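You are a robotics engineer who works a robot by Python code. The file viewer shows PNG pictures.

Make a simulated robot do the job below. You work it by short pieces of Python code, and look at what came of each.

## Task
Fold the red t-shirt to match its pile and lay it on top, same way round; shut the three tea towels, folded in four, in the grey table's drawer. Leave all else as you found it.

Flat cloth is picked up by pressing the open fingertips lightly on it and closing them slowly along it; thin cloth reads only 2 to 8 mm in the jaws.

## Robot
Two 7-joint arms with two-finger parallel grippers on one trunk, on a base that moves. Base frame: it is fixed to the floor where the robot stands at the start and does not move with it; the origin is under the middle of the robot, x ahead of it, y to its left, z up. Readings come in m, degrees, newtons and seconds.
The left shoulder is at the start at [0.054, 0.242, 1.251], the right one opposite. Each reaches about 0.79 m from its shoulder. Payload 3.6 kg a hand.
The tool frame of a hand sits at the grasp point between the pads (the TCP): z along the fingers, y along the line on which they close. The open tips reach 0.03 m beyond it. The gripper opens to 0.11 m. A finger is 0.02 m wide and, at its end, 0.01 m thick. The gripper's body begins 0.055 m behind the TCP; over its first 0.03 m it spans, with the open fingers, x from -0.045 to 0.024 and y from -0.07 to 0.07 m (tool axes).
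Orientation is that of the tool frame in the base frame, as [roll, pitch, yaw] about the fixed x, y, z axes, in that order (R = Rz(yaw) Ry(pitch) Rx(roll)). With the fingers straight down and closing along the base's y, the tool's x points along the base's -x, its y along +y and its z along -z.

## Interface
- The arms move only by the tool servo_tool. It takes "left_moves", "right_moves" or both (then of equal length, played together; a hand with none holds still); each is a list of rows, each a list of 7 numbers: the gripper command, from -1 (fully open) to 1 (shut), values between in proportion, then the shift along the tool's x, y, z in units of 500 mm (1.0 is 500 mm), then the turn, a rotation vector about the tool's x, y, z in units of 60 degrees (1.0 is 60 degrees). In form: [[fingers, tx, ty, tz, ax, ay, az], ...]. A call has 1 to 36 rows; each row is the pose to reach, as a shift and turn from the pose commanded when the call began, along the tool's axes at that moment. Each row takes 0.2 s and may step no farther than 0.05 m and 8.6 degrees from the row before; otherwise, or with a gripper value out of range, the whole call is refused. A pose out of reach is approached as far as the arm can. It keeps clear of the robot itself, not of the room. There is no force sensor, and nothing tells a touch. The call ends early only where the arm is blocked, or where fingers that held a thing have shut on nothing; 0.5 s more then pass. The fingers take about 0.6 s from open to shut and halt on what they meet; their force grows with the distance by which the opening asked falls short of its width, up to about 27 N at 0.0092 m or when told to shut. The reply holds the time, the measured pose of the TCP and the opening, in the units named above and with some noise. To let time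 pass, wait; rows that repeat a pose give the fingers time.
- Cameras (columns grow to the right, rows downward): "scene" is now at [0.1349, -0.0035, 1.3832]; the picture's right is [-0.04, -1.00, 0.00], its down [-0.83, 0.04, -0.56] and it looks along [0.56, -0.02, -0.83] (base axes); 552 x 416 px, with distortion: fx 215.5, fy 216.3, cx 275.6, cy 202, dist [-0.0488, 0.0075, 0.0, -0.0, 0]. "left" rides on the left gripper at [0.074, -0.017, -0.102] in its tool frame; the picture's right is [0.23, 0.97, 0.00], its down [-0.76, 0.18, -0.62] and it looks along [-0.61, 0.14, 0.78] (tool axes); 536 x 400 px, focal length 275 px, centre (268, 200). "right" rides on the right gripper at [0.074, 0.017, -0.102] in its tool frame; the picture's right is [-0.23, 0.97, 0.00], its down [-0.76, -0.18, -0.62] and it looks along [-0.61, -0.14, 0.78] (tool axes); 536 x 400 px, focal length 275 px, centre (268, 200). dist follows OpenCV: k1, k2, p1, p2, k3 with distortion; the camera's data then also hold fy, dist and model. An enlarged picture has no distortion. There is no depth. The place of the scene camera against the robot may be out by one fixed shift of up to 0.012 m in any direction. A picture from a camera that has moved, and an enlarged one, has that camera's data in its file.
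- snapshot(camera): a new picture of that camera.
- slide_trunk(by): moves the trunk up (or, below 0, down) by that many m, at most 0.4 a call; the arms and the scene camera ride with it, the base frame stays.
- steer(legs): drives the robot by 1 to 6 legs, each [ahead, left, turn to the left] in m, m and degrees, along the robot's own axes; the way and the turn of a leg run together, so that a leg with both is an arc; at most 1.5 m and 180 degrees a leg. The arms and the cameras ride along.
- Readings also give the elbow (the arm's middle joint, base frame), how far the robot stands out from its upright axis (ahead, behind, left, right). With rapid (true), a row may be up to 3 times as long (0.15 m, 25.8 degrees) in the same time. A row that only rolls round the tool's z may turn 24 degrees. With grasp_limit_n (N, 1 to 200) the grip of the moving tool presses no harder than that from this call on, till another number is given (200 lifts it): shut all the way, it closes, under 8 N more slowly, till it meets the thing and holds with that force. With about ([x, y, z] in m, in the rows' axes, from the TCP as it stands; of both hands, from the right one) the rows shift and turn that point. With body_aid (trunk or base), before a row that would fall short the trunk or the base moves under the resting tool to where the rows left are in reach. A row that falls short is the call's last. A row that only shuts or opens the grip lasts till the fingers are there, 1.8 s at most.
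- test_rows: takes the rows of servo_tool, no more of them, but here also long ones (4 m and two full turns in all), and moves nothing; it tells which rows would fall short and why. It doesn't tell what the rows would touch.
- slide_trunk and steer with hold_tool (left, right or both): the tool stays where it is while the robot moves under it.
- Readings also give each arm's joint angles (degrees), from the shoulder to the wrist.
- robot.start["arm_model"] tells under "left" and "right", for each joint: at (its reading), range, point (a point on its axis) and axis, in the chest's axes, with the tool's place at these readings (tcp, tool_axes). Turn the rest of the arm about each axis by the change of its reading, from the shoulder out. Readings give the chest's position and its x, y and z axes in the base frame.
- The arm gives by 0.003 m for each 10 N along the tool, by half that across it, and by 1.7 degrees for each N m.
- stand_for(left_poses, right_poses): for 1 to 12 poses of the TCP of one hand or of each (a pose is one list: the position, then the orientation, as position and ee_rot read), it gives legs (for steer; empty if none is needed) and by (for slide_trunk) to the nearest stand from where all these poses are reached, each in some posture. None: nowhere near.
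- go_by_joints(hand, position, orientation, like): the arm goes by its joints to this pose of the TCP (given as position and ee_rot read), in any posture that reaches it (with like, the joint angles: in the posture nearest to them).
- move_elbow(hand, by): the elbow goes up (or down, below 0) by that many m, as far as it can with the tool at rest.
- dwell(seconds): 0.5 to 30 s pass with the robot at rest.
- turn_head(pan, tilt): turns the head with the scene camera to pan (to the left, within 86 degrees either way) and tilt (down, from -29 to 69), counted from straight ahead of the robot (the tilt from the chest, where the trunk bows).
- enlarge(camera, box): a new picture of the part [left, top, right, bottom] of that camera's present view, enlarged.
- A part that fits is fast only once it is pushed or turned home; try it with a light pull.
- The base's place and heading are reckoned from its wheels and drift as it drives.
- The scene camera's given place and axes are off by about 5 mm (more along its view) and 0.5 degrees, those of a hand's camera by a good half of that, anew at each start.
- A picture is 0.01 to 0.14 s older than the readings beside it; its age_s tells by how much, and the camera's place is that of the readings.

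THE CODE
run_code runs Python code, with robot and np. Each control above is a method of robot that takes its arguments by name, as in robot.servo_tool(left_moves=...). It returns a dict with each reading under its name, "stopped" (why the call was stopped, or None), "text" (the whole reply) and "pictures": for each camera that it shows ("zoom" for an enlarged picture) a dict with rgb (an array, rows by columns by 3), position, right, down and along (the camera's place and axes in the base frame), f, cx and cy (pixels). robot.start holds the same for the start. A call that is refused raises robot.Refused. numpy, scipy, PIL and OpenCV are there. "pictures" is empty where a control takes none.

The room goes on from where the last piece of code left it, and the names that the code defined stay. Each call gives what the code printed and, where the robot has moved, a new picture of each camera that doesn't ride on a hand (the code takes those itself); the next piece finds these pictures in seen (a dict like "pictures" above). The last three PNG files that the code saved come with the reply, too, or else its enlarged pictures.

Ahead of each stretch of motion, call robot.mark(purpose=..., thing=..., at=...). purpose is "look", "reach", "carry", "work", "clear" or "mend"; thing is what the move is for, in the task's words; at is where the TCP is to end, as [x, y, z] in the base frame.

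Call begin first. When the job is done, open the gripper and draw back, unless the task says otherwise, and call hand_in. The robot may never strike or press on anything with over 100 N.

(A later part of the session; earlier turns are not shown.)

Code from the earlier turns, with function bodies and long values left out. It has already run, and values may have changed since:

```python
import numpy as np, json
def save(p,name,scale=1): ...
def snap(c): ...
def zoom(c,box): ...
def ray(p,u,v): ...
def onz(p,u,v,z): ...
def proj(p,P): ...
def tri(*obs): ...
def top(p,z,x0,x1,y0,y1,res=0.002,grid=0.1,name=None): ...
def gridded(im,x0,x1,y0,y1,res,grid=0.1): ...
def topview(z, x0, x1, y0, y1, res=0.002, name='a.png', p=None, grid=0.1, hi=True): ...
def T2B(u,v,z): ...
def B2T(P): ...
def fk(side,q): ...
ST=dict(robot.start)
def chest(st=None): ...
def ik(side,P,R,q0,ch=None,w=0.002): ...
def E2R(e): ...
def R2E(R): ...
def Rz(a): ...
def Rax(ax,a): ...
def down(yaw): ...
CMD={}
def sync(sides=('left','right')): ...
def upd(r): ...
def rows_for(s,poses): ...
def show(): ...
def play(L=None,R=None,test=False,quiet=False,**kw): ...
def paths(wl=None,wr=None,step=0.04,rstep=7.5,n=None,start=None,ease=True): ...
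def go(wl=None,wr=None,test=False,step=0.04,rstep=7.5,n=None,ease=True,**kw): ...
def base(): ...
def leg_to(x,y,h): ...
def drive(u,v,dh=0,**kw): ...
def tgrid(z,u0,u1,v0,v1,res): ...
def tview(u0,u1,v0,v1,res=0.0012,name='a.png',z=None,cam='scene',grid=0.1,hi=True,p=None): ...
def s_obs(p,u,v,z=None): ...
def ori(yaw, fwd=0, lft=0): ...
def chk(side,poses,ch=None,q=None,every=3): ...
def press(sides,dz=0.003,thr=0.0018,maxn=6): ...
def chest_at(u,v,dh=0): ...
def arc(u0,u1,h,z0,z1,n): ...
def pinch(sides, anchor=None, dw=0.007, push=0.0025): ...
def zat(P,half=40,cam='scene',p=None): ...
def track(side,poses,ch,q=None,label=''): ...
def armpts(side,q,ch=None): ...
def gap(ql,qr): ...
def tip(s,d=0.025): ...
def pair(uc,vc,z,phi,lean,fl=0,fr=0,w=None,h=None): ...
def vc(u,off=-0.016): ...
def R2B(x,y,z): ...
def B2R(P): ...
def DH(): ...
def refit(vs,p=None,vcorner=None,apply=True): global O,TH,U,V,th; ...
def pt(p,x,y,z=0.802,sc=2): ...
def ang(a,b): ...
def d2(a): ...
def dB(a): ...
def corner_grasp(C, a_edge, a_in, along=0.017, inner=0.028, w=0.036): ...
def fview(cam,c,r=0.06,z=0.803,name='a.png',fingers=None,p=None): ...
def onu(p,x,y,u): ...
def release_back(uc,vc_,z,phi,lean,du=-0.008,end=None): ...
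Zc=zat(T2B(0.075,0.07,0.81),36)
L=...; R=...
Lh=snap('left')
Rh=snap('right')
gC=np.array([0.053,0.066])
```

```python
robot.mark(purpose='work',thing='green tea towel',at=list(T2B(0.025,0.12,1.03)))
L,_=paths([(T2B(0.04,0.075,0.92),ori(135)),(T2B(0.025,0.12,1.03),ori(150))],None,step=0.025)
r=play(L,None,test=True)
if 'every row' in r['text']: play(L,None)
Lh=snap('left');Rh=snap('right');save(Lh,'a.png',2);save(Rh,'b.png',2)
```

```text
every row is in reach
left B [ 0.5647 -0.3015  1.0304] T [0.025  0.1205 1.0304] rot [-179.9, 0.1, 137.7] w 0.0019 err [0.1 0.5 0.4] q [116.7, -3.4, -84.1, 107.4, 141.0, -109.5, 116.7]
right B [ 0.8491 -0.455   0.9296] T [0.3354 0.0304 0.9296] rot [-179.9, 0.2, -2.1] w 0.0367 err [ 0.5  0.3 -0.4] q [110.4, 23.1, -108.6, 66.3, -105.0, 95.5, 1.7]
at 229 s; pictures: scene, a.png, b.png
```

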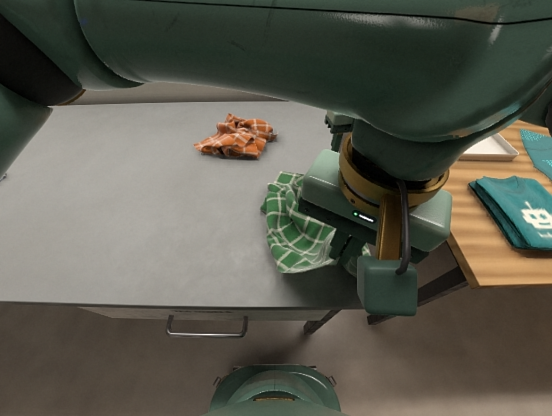

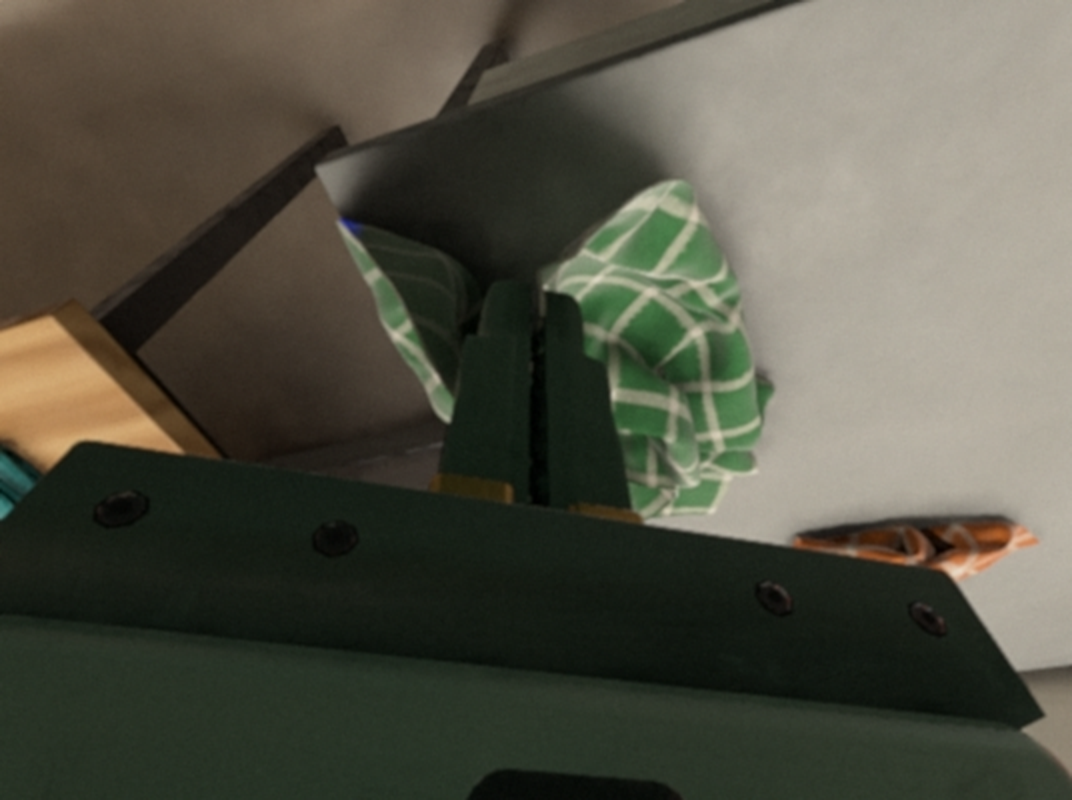

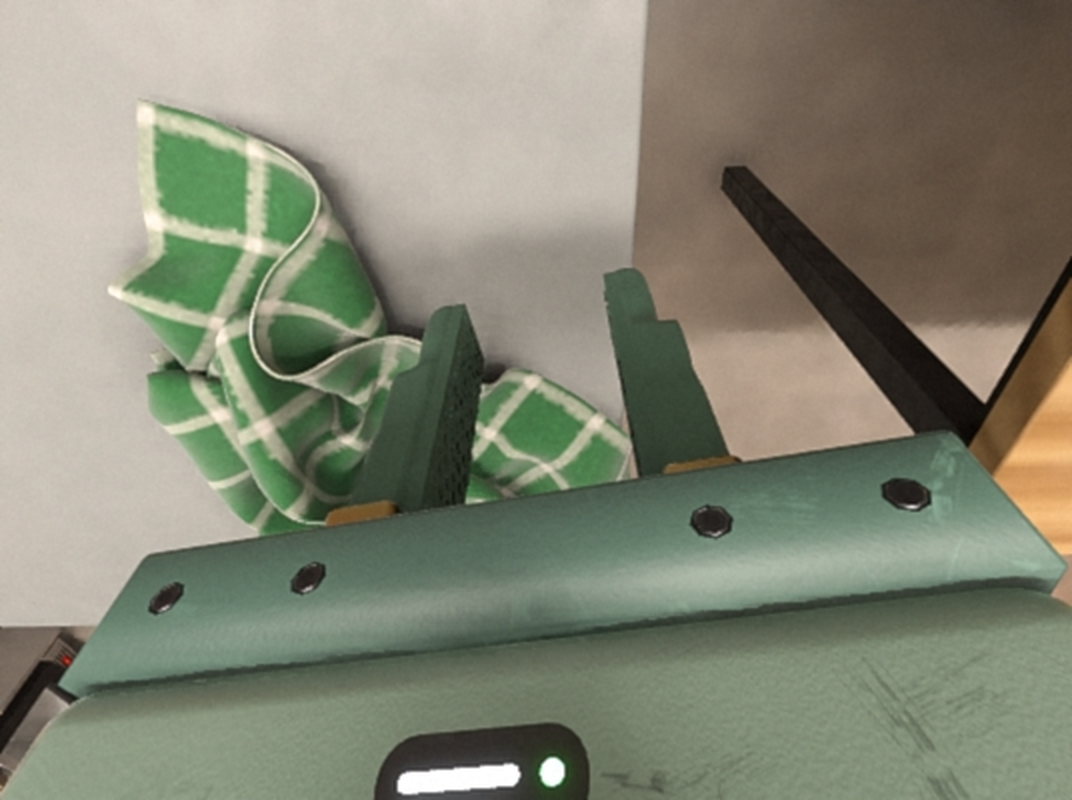

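```python
robot.mark(purpose='reach',thing='green tea towel',at=list(T2B(0.2,0.01,0.832)))
print(pt(Rh,530,372),pt(Rh,628,440),pt(Lh,340,220,0.82),pt(Lh,445,415,0.81))
_,R=paths(None,[(T2B(0.225,0.01,0.925),ori(10),0.036)],step=0.025)
r=play(None,R,test=True)
if 'every row' in r['text']: play(None,R)
Rh=snap('right');save(Rh,'b.png',2);fview('right',(0.2,0.03),r=0.1,p=Rh)
```

```text
[0.24475452 0.03751002 0.802     ] [ 0.19409577 -0.01547144  0.802     ] [ 3.13966264e-02 -8.34831652e-05  8.20000000e-01] [ 0.19318011 -0.00424287  0.81      ]
every row is in reach
left B [ 0.565  -0.3018  1.0301] T [0.0254 0.1203 1.0301] rot [-179.9, 0.1, 137.7] w 0.0019 err [0.4 0.2 0.1] q [116.7, -3.4, -84.1, 107.3, 141.0, -109.6, 116.7]
right B [ 0.7372 -0.4513  0.925 ] T [0.2252 0.0104 0.925 ] rot [-180.0, -0.2, -2.1] w 0.0367 err [0.3 0.4 0. ] q [113.7, 40.6, -108.4, 102.5, -111.0, 92.9, 22.0]
at 231 s; pictures: scene, b.png, a.png
```

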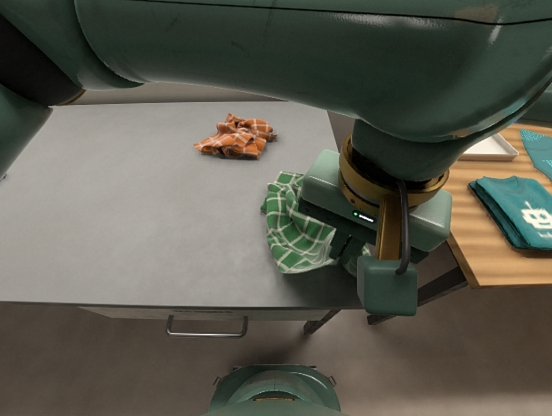

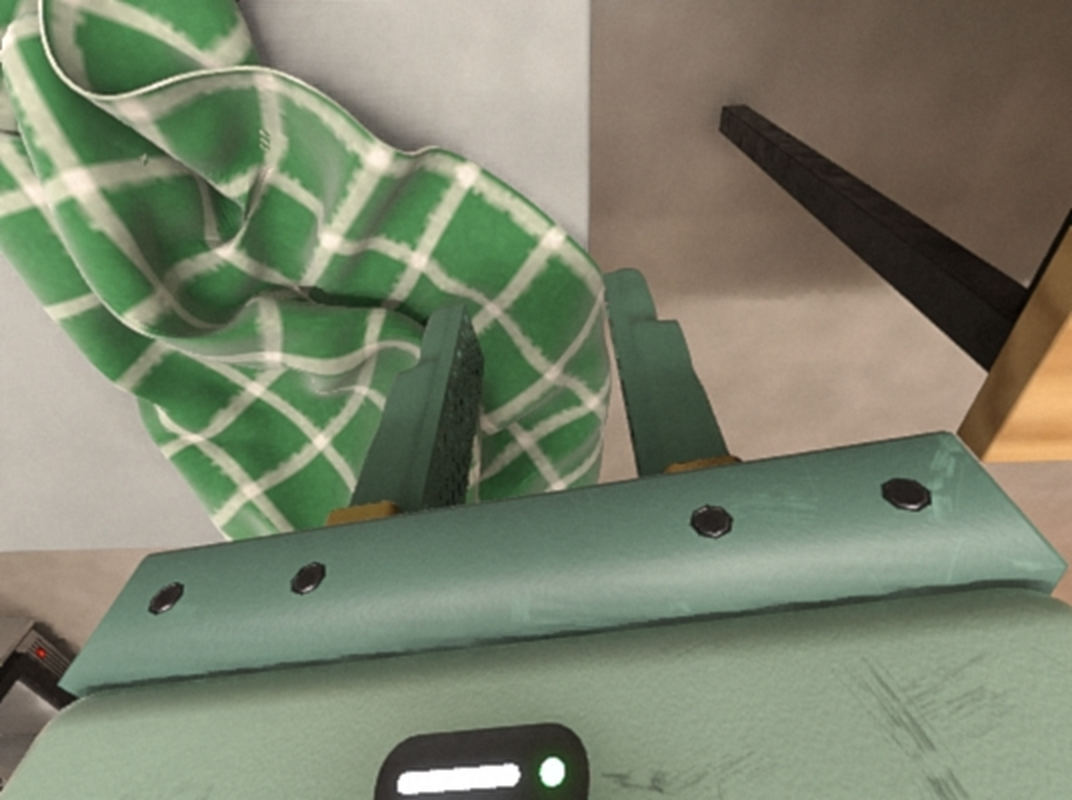

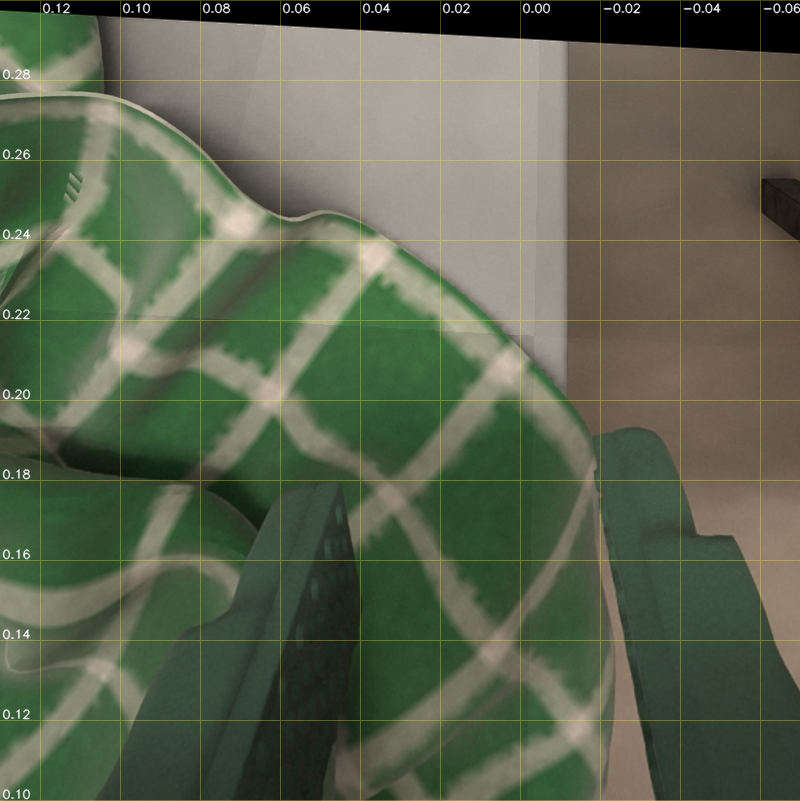

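```python
robot.mark(purpose='work',thing='green tea towel',at=list(T2B(0.05,0.37,0.97)))
L,_=paths([(T2B(0.03,0.25,1.01),ori(125)),(T2B(0.05,0.37,0.97),ori(105))],None,step=0.025)
r=play(L,None,test=True)
if 'every row' in r['text']: play(L,None)
S=snap('scene');Rh=snap('right');save(Rh,'b.png',2);im=tview(-0.05,0.45,-0.1,0.5,0.0006,p=S,grid=0.05)
```

```text
every row is in reach
left B [ 0.6418 -0.0624  0.9704] T [0.05   0.3705 0.9704] rot [180.0, -0.1, 93.0] w 0.0019 err [0.1 0.5 0.4] q [92.2, 46.3, -72.1, 140.8, 140.0, -127.8, 64.7]
right B [ 0.7372 -0.4512  0.9249] T [0.2252 0.0105 0.9249] rot [-179.9, -0.1, -2.1] w 0.0367 err [ 0.3  0.5 -0.1] q [113.7, 40.5, -108.4, 102.4, -110.9, 92.9, 21.9]
at 234 s; pictures: scene, b.png, a.png
```

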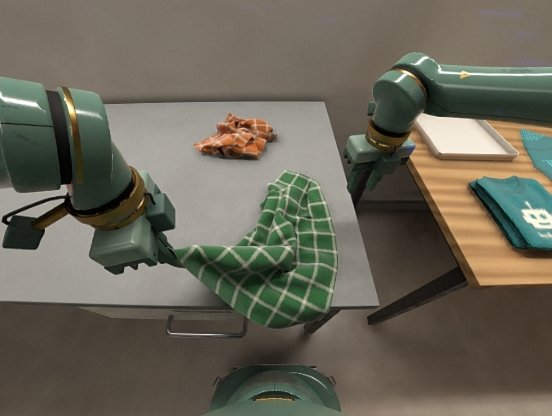

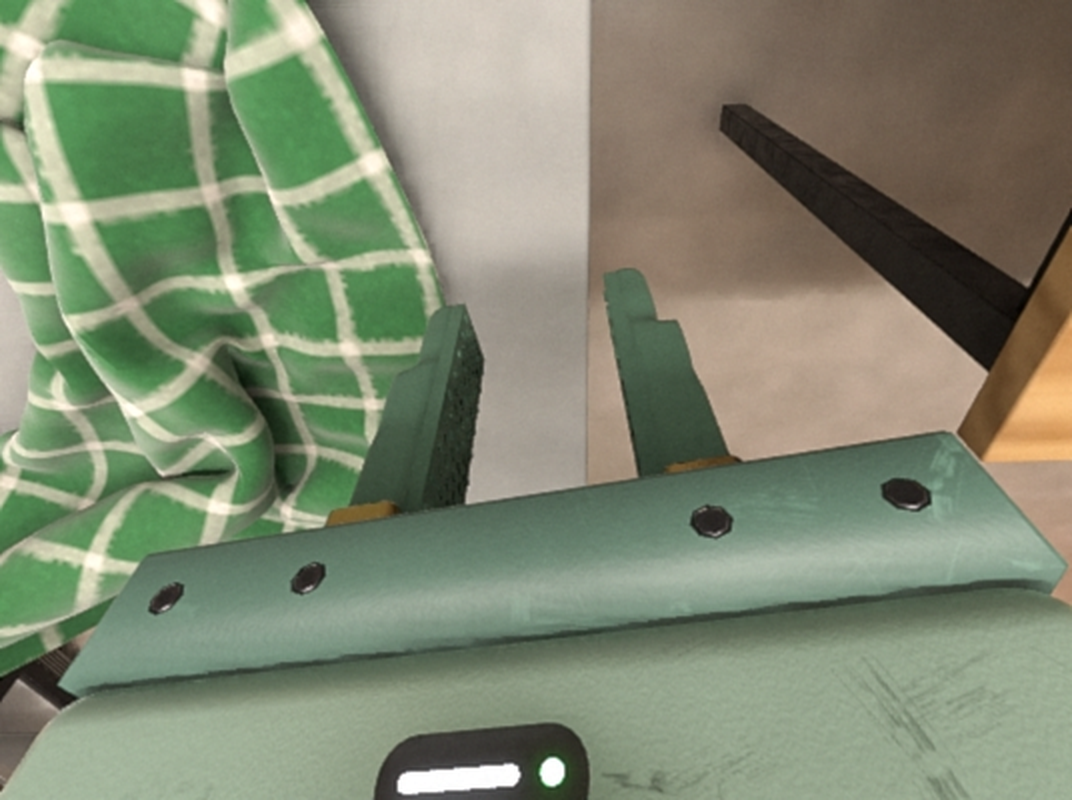

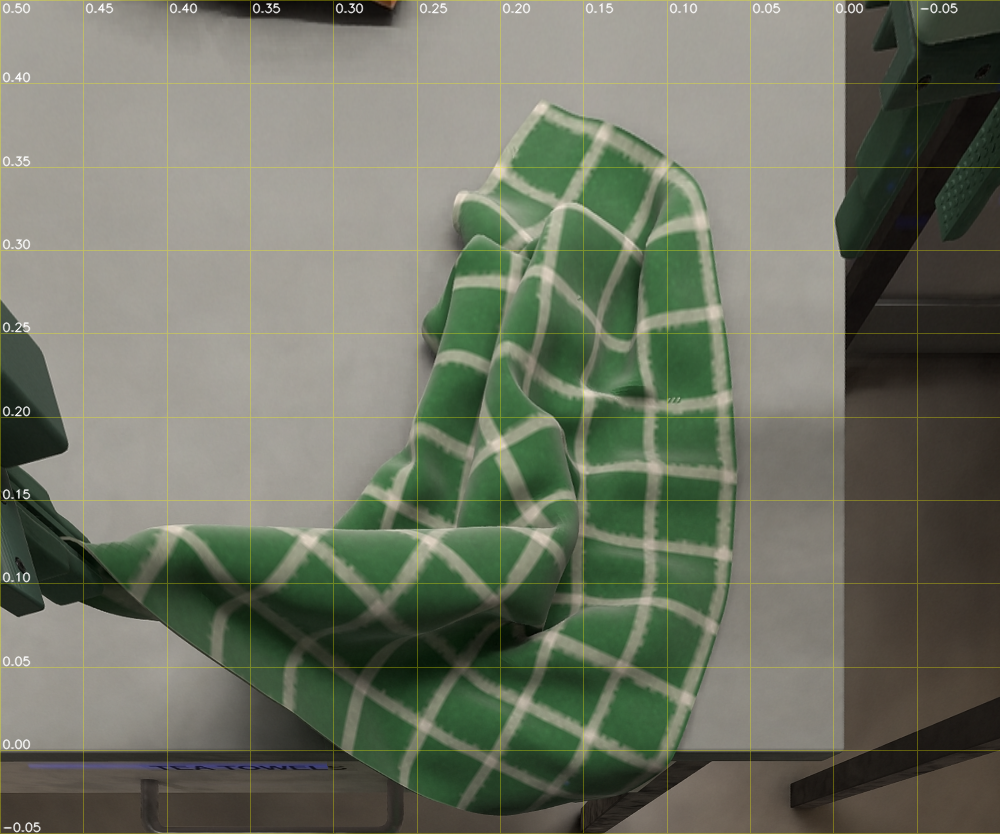

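```python
robot.mark(purpose='work',thing='green tea towel',at=list(T2B(0.25,0.42,0.96)))
L,_=paths([(T2B(0.15,0.40,0.97),ori(90)),(T2B(0.25,0.42,0.96),ori(75))],None,step=0.025)
r=play(L,None,test=True)
if 'every row' in r['text']: play(L,None)
S=snap('scene');im=tview(-0.05,0.45,-0.1,0.5,0.0006,p=S,grid=0.05)
```

```text
every row is in reach
left B [ 0.8475 -0.0562  0.9598] T [0.2497 0.4199 0.9598] rot [179.9, 0.1, 62.8] w 0.0019 err [-0.3 -0.  -0.2] q [83.8, 38.3, -60.8, 96.1, 131.0, -139.5, 0.7]
right B [ 0.7372 -0.4511  0.9249] T [0.2252 0.0106 0.9249] rot [-179.9, -0.1, -2.1] w 0.0367 err [ 0.3  0.6 -0.1] q [113.6, 40.5, -108.5, 102.4, -111.0, 92.9, 21.9]
at 237 s; pictures: scene, a.png
```

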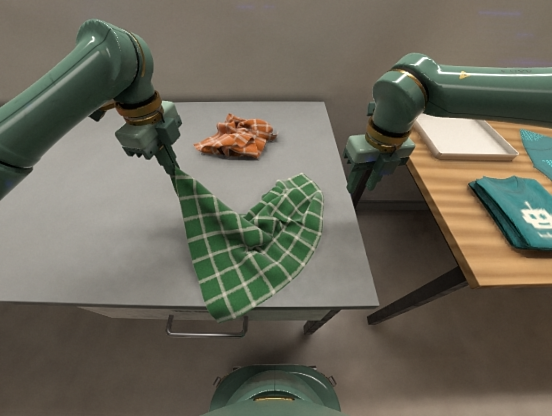

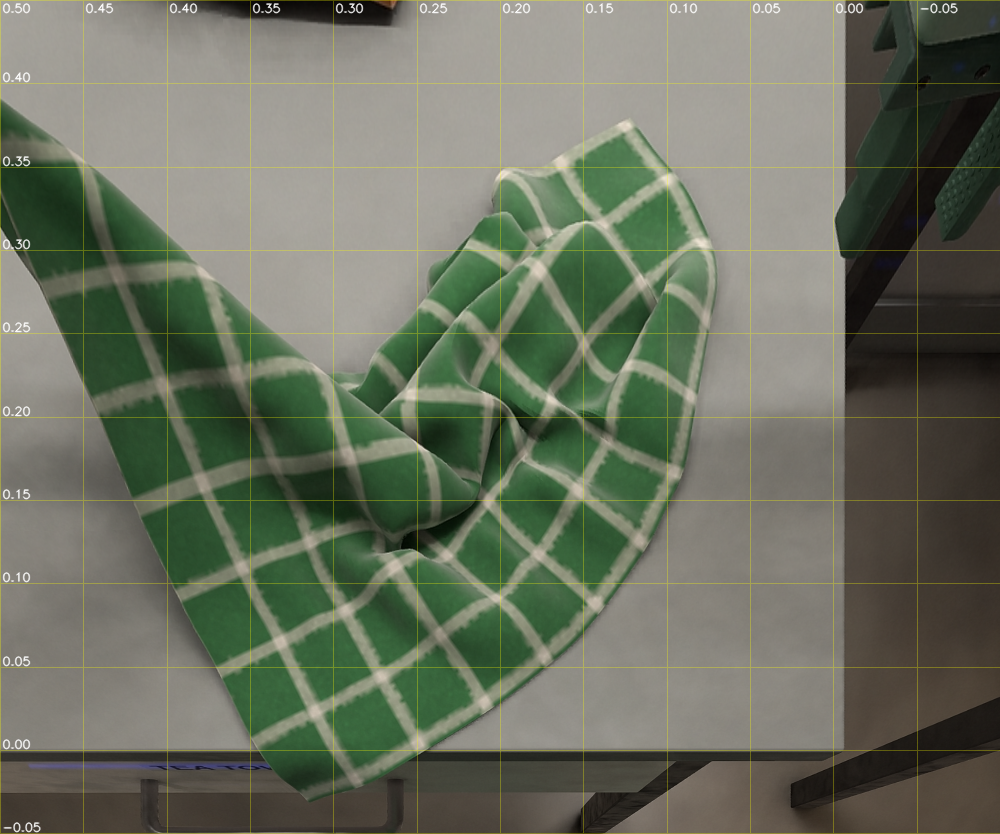

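```python
robot.mark(purpose='reach',thing='green tea towel',at=list(T2B(0.05,0.35,0.832)))
L,R=paths([(T2B(0.30,0.435,0.96),ori(68)),(T2B(0.32,0.44,0.96),ori(65))],[(T2B(0.12,0.15,0.95),ori(20)),(T2B(0.05,0.33,0.90),ori(28),0.034)],step=0.035)
ql=chk('left',L,every=5);qr=chk('right',R,every=5);print(gap(ql,qr));r=play(L,R,test=True)
if 'every row' in r['text']: play(L,R)
Rh=snap('right');save(Rh,'b.png',2);fview('right',(0.05,0.34),r=0.08,p=Rh)
```

```text
left 0 [0.25 0.42 0.96] [  84.   38.  -61.   95.  131. -140.   -0.] 0.0 0.0
left 5 [0.3  0.43 0.96] [  83.   32.  -56.   81.  126. -144.  -15.] 0.0 0.0
left 10 [0.32 0.44 0.96] [  83.   29.  -53.   74.  123. -145.  -21.] 0.0 0.0
left 12 [0.32 0.44 0.96] [  83.   29.  -53.   74.  123. -145.  -22.] 0.0 0.0
right 0 [0.22 0.02 0.93] [ 114.   40. -108.  104. -111.   93.   23.] 0.0 0.0
right 5 [0.12 0.15 0.95] [ 114.   24. -101.  117. -111.   95.   42.] 0.0 0.0
right 10 [0.06 0.29 0.92] [ 108.   -4. -100.  103. -114.   94.   52.] 0.0 0.0
right 12 [0.05 0.33 0.9 ] [ 106.  -11. -101.   97. -115.   93.   51.] 0.0 0.0
(np.float64(0.209), np.int64(6), np.int64(23))
every row is in reach
left B [ 0.9211 -0.0511  0.9595] T [0.3206 0.4404 0.9595] rot [179.9, 0.1, 52.8] w 0.0019 err [ 0.7  0.3 -0.5] q [85.2, 29.8, -55.9, 74.0, 122.9, -141.2, -24.1]
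right B [ 0.6335 -0.1012  0.8998] T [0.05   0.3308 0.8998] rot [-179.9, 0.2, 15.8] w 0.0336 err [ 0.2  0.8 -0.2] q [106.4, -11.3, -100.4, 96.6, -114.3, 93.4, 51.2]
at 240 s; pictures: scene, b.png, a.png
```

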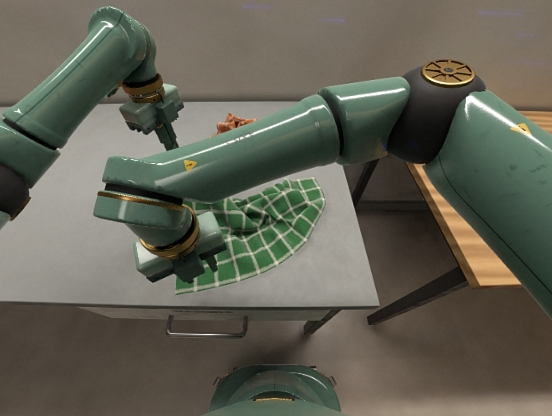

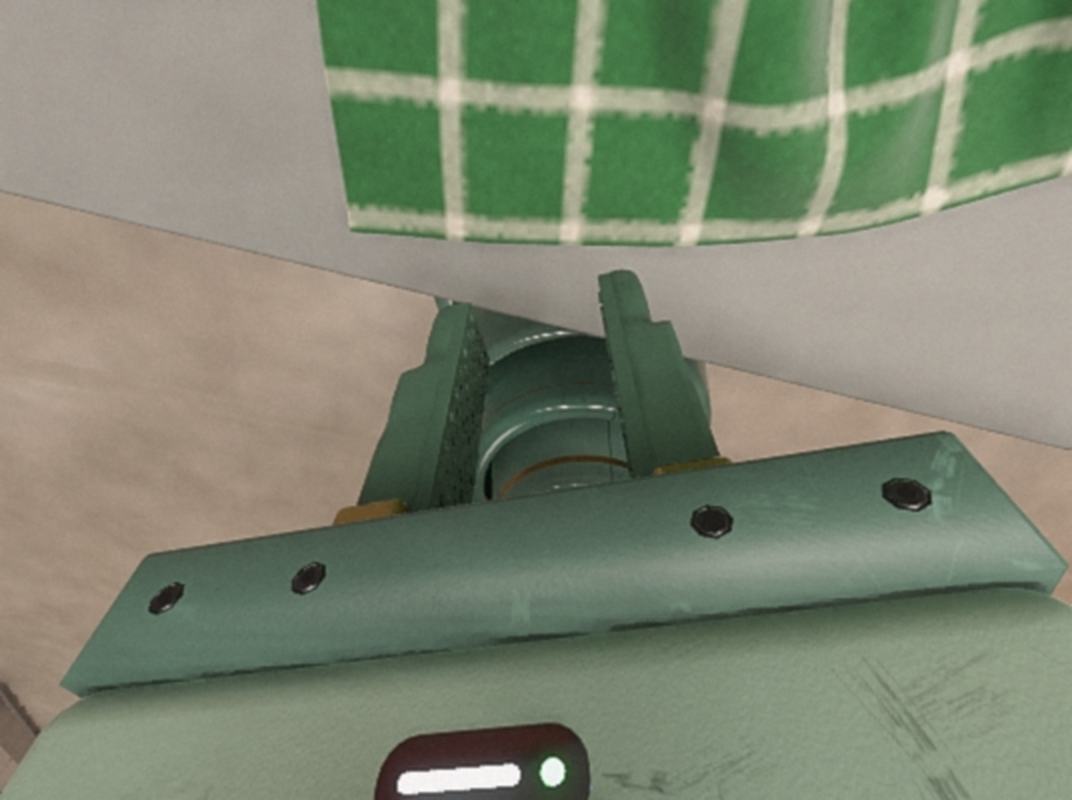

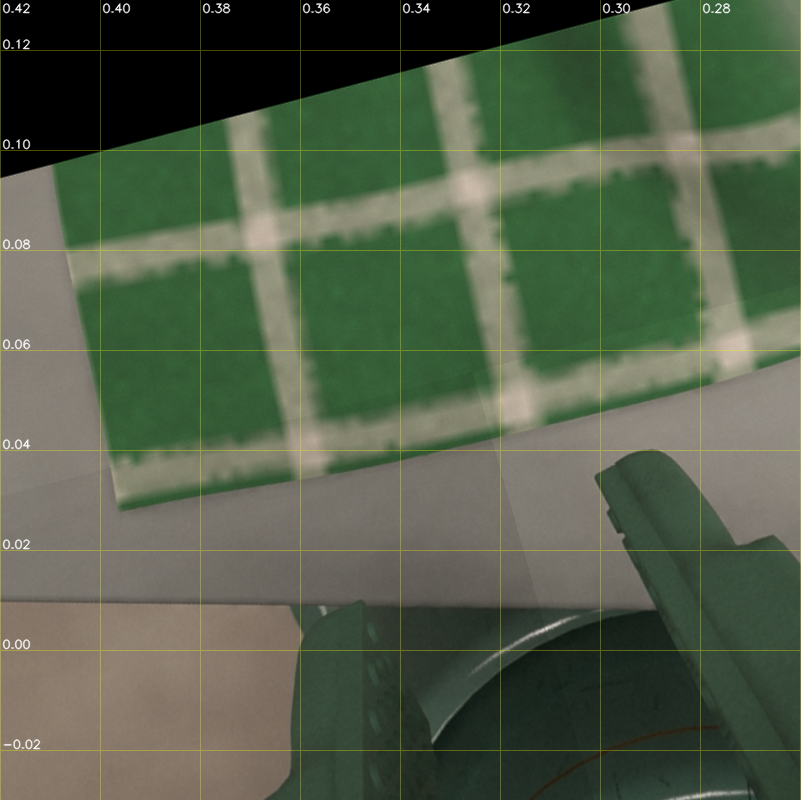

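```python
gD=corner_grasp([0.026,0.396],11,-79,along=0.016,inner=0.022,w=0.034)
_,R=paths(None,[(T2B(*gD,0.86),ori(13),0.034),(T2B(*gD,0.8285),)],step=0.02)
qr=chk('right',R,every=3);r=play(None,R,test=True)
if 'every row' in r['text']:
    play(None,R)
    save(snap('right'),'a.png',2)
    if ST['right_position'][2]-CMD['right'][0][2]>0.001:
        pinch(['right'],None,dw=0.007,push=0.0025)
save(snap('right'),'b.png',2)
```

```text
right 0 [0.05 0.34 0.9 ] [ 106.  -13. -101.   95. -115.   93.   52.] 0.0 0.0
right 3 [0.04 0.39 0.88] [ 102.  -22. -102.   82. -116.   94.   59.] 0.0 0.0
right 6 [0.04 0.39 0.84] [  86.  -22.  -96.   78. -138.  105.   55.] 0.0 0.0
right 7 [0.04 0.39 0.83] [  85.  -22.  -97.   78. -139.  105.   55.] 0.0 0.0
every row is in reach
left B [ 0.9207 -0.051   0.9598] T [0.3202 0.4404 0.9598] rot [179.9, 0.1, 52.8] w 0.0019 err [ 0.3  0.4 -0.2] q [85.2, 29.9, -56.0, 74.1, 123.0, -141.2, -24.0]
right B [ 0.6399 -0.0371  0.8298] T [0.0428 0.3948 0.8298] rot [179.9, -0.1, 0.7] w 0.0334 err [0.3 0.6 1.3] q [92.9, -23.6, -103.5, 77.8, -124.2, 94.2, 61.7]
left B [ 0.9206 -0.0511  0.9601] T [0.3201 0.4403 0.9601] rot [179.9, 0.1, 52.8] w 0.0019 err [0.2 0.3 0.1] q [85.2, 29.9, -56.0, 74.1, 123.0, -141.2, -24.0]
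right B [ 0.6402 -0.0373  0.8297] T [0.0431 0.3947 0.8297] rot [180.0, 0.0, 0.9] w 0.0025 err [0.6 0.4 1.2] q [92.9, -23.5, -103.5, 77.7, -124.0, 94.1, 61.3]
at 245 s; pictures: scene, a.png, b.png
```

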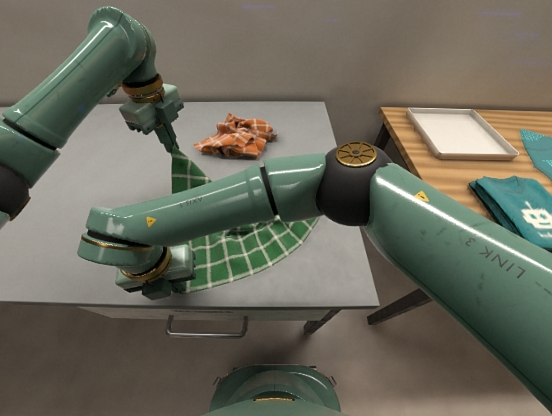

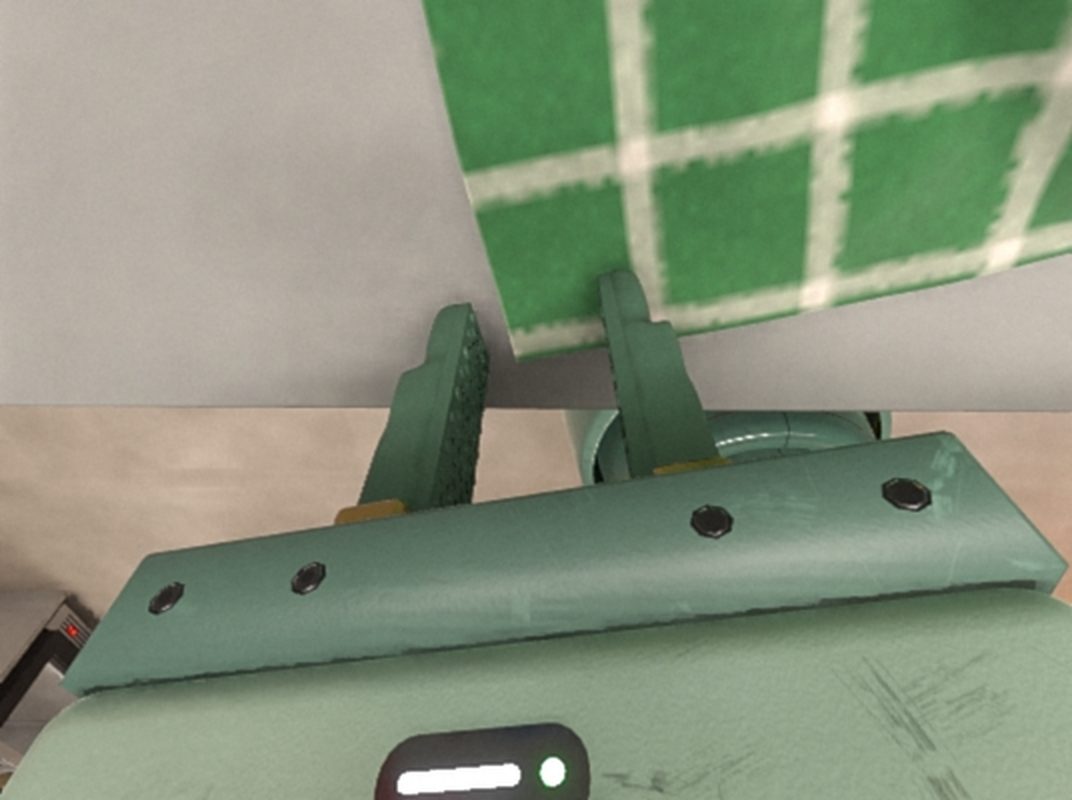

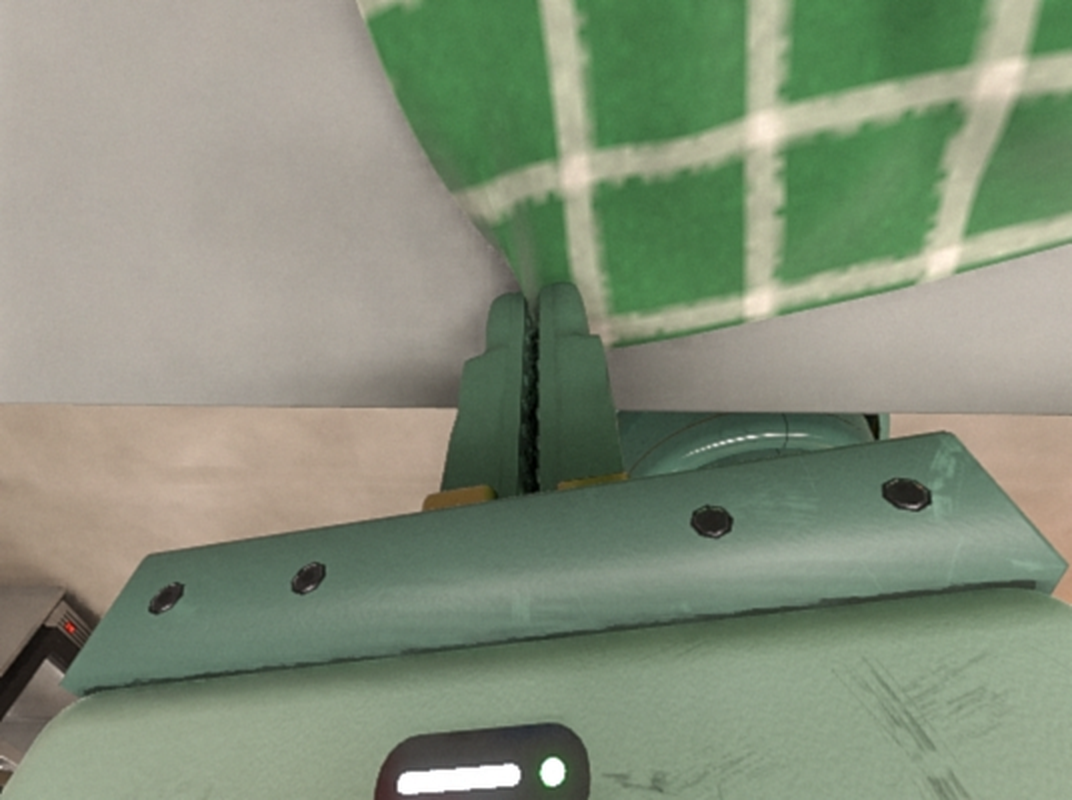

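```python
robot.mark(purpose='work',thing='green tea towel',at=list(T2B(0.24,0.42,1.3)))
wl=[(T2B(0.31,0.445,1.0),ori(62)),(T2B(0.27,0.44,1.08),ori(66,8))]
wr=[(T2B(0.055,0.35,0.91),ori(22)),(T2B(0.10,0.22,1.05),ori(52,8))]
wp=[pair(0.22,0.27,1.17,78,30,h=0.155),pair(0.25,0.24,1.295,90,52,h=0.169)]
L,R=paths(wl+[w[0] for w in wp],wr+[w[1] for w in wp],step=0.03)
print(max(np.linalg.norm(a[0]+0.025*a[1][:,2]-b[0]-0.025*b[1][:,2]) for a,b in zip(L,R)))
r=play(L,R,test=True)
if 'every row' in r['text']: play(L,R)
save(snap('scene'),'a.png',2);save(snap('left'),'b.png',1);save(snap('right'),'c.png',1)
```

```text
0.338
every row is in reach
left B [ 0.826  -0.0633  1.3103] T [0.2302 0.4084 1.3103] rot [127.8, -0.1, 78.0] w 0.0019 err [-0.2 -0.5 -0.1] q [125.7, 40.2, -59.3, 106.3, 122.9, -135.5, 18.5]
right B [ 0.7551 -0.3929  1.3102] T [0.2304 0.0713 1.3102] rot [127.9, 0.2, 77.8] w 0.0025 err [ 0.2  0.3 -0.2] q [156.0, 33.4, -99.1, 102.9, -120.1, 98.7, -50.9]
at 251 s; pictures: scene, a.png, b.png, c.png
```

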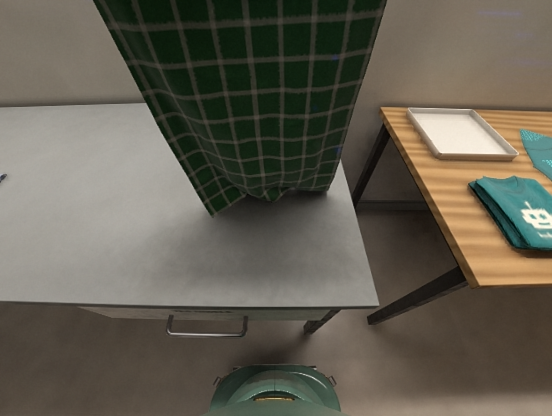

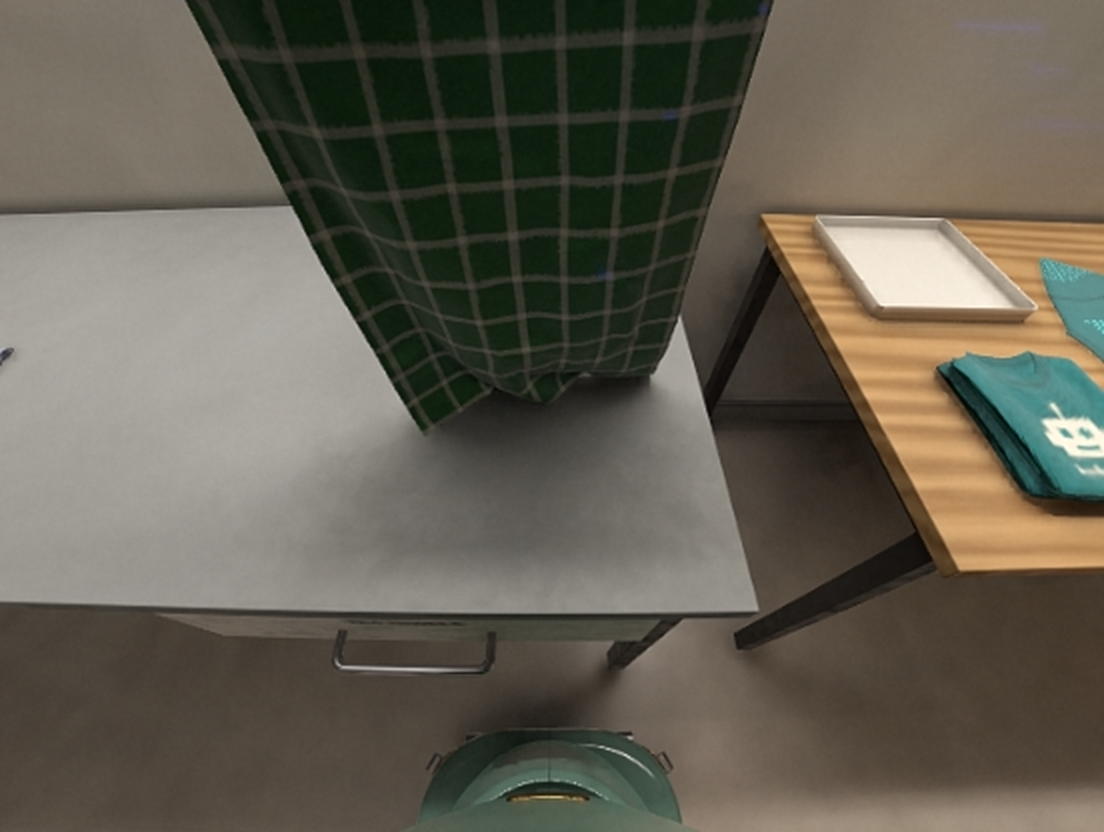

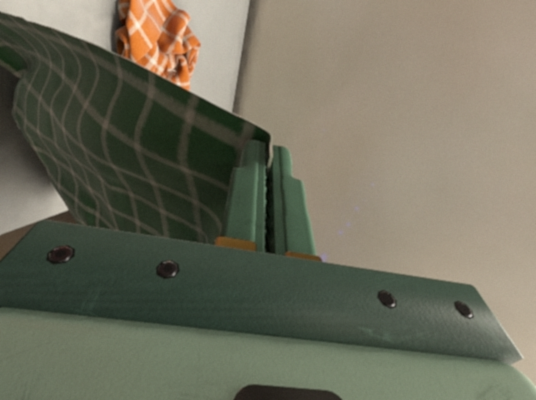

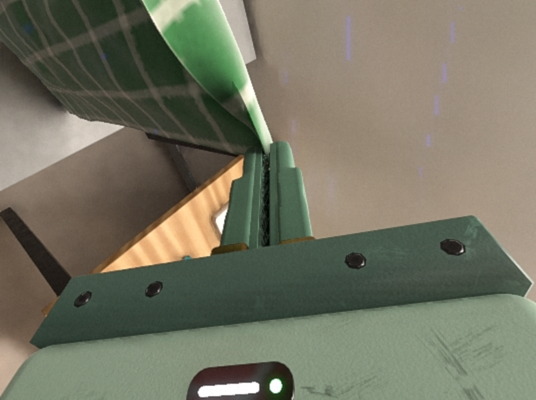

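```python
drive(-0.64,0.835,0)
S=snap('scene');save(S,'a.png',2)
refit(np.arange(1.15,1.8,0.05).tolist()+np.arange(0.1,0.55,0.05).tolist(),S)
half=0.174
b=B2T([*base()[:2],0]);print(b,DH());v0=0.845
wp=[pair(-0.10,v0+0.01,1.15,90,35),pair(-0.07,v0,1.03,90,15)]
L,R=paths([w[0] for w in wp],[w[1] for w in wp],step=0.035);r=play(L,R,test=True)
if 'every row' in r['text']: play(L,R)
save(snap('scene'),'b.png',2)
```

```text
leg [-0.352  0.63   0.125] stopped None base T [-0.635  0.846  0.   ] dh -0.2
edge fit: u0 0.0104, turn 0.02 deg, n 21/23, res 0.0009
[-0.64487451  0.84636821  0.        ] -0.24286026389565585
every row is in reach
left B [0.6658 0.5956 1.0539] T [-0.0754  1.0188  1.0539] rot [164.9, -0.2, 77.9] w 0.0019 err [ 1.  -0.5 -0.2] q [101.7, 34.2, -70.0, 95.8, 124.5, -128.6, 14.4]
right B [0.5915 0.2554 1.0536] T [-0.0764  0.6705  1.0536] rot [164.8, -0.1, 77.8] w 0.0025 err [-0.  -0.5 -0.5] q [129.1, 36.0, -108.2, 96.4, -109.1, 93.3, -60.2]
at 259 s; pictures: scene, a.png, b.png
```

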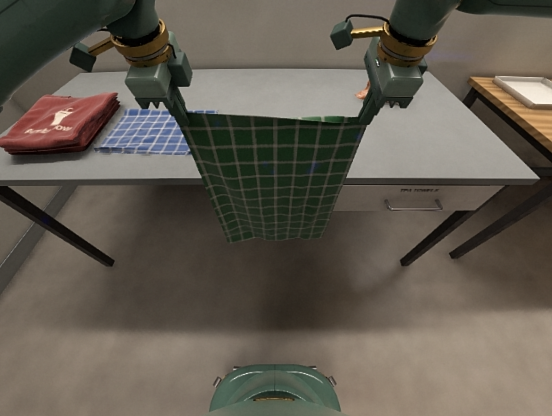

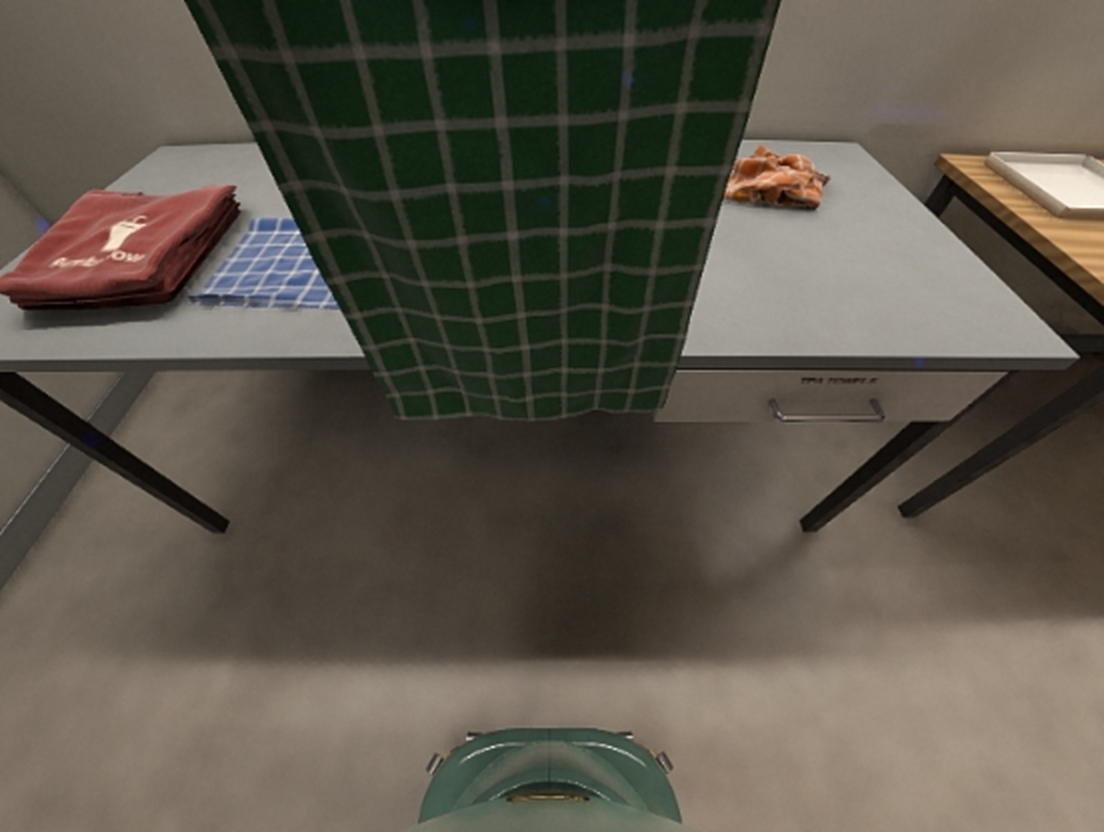

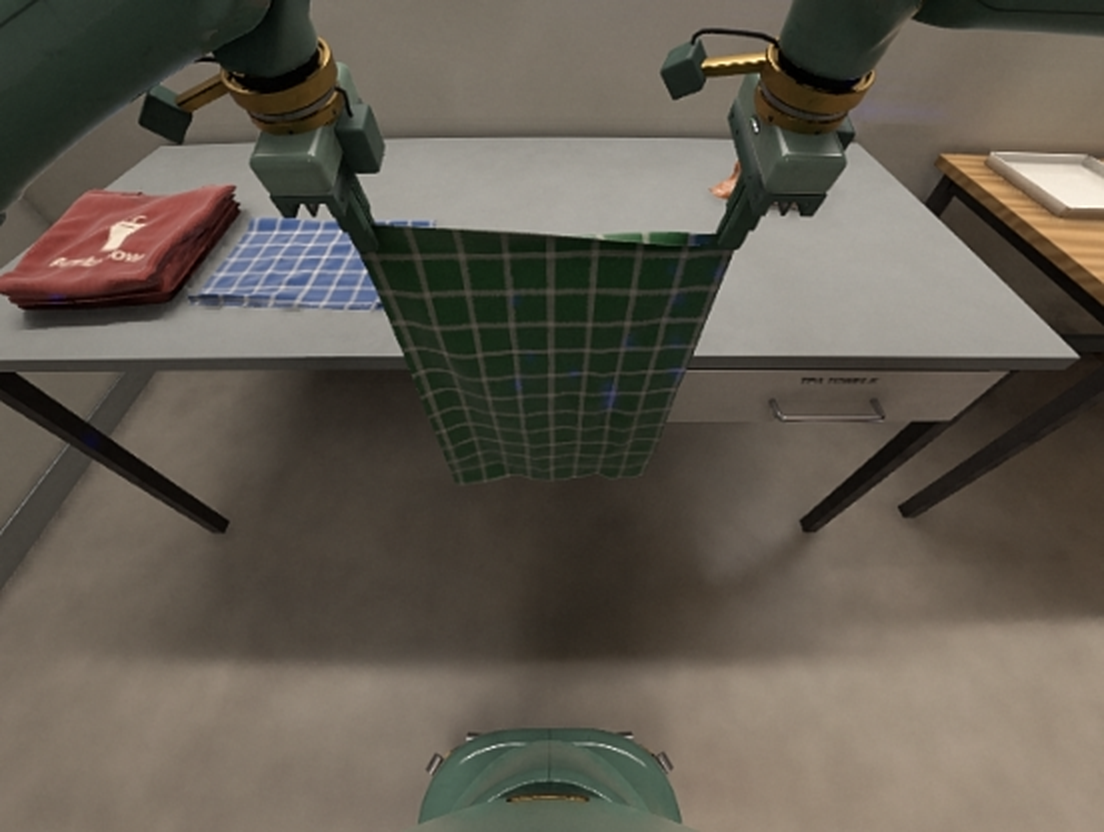

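```python
r=upd(robot.steer(legs=[[0.32,0,0]]));sync();print(r['stopped'],B2T([*base()[:2],0]),DH())
v0=(B2T(tip('left'))[1]+B2T(tip('right'))[1])/2
wp=[pair(0.34,v0,1.04,90,28),pair(0.425,v0,1.05,90,42)]
L,R=paths([w[0] for w in wp],[w[1] for w in wp],step=0.025);r=play(L,R,test=True)
if 'every row' in r['text']: play(L,R)
S=snap('scene');im=tview(-0.1,0.55,0.45,1.3,0.0008,p=S,grid=0.05)
```

```text
None [-0.32264703  0.84683777  0.        ] -0.24286026389565585
every row is in reach
left B [1.1379 0.493  1.0693] T [0.4077 1.0179 1.0693] rot [138.2, -0.1, 77.6] w 0.0019 err [-0.5  0.4  0.7] q [94.0, 22.1, -59.2, 71.5, 75.5, -98.4, -20.0]
right B [1.0638 0.153  1.0687] T [0.4069 0.6699 1.0687] rot [138.1, 0.0, 78.0] w 0.0025 err [-1.3  0.6  0.1] q [119.5, 26.2, -105.4, 71.6, -123.4, 69.3, -57.1]
at 269 s; pictures: scene, a.png
```

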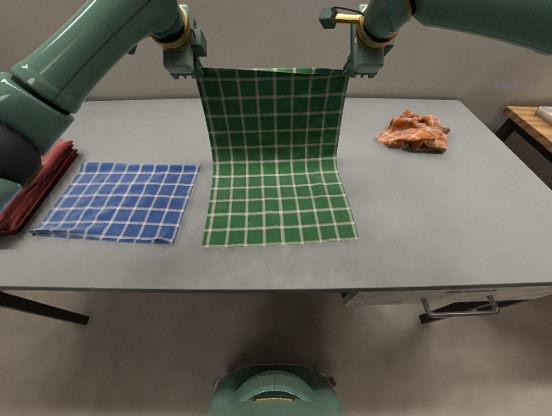

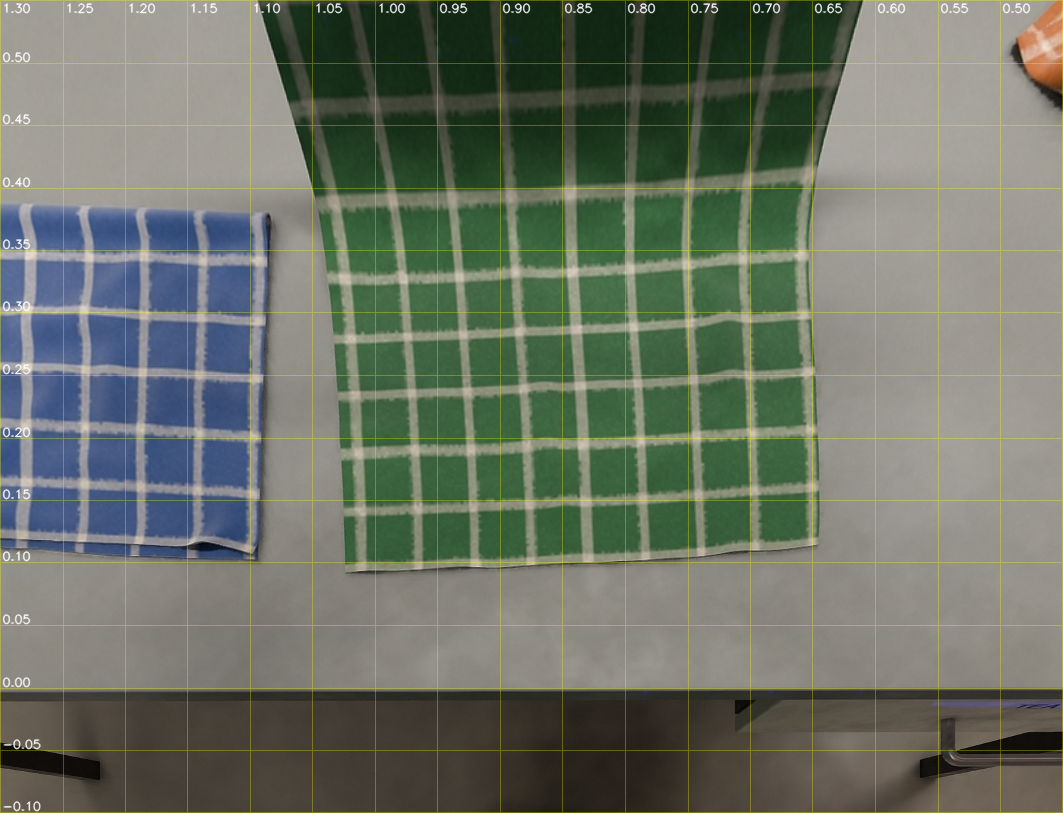

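```python
wp=[pair(0.365,0.842,1.045,90.5,38),pair(0.245,0.837,0.94,91.3,35),pair(0.133,0.833,0.822,91.6,33)]
L,R=paths([w[0] for w in wp],[w[1] for w in wp],step=0.025);r=play(L,R,test=True)
if 'every row' in r['text']: play(L,R)
S=snap('scene');im=tview(0.0,0.5,0.52,1.17,0.0006,p=S,grid=0.05);Lh=snap('left');Rh=snap('right');save(Lh,'b.png',2);save(Rh,'c.png',2)
```

```text
right hand would fall short: row 18 (row 18: joint 3, 5 at its end (1 is at the shoulder); short by 0.01 m and 0.0 degrees; another posture of the arm reaches the last pose; with body_aid the robot looks for a place from which the rows are in reach)
at 269 s; pictures: scene, a.png, b.png, c.png
```

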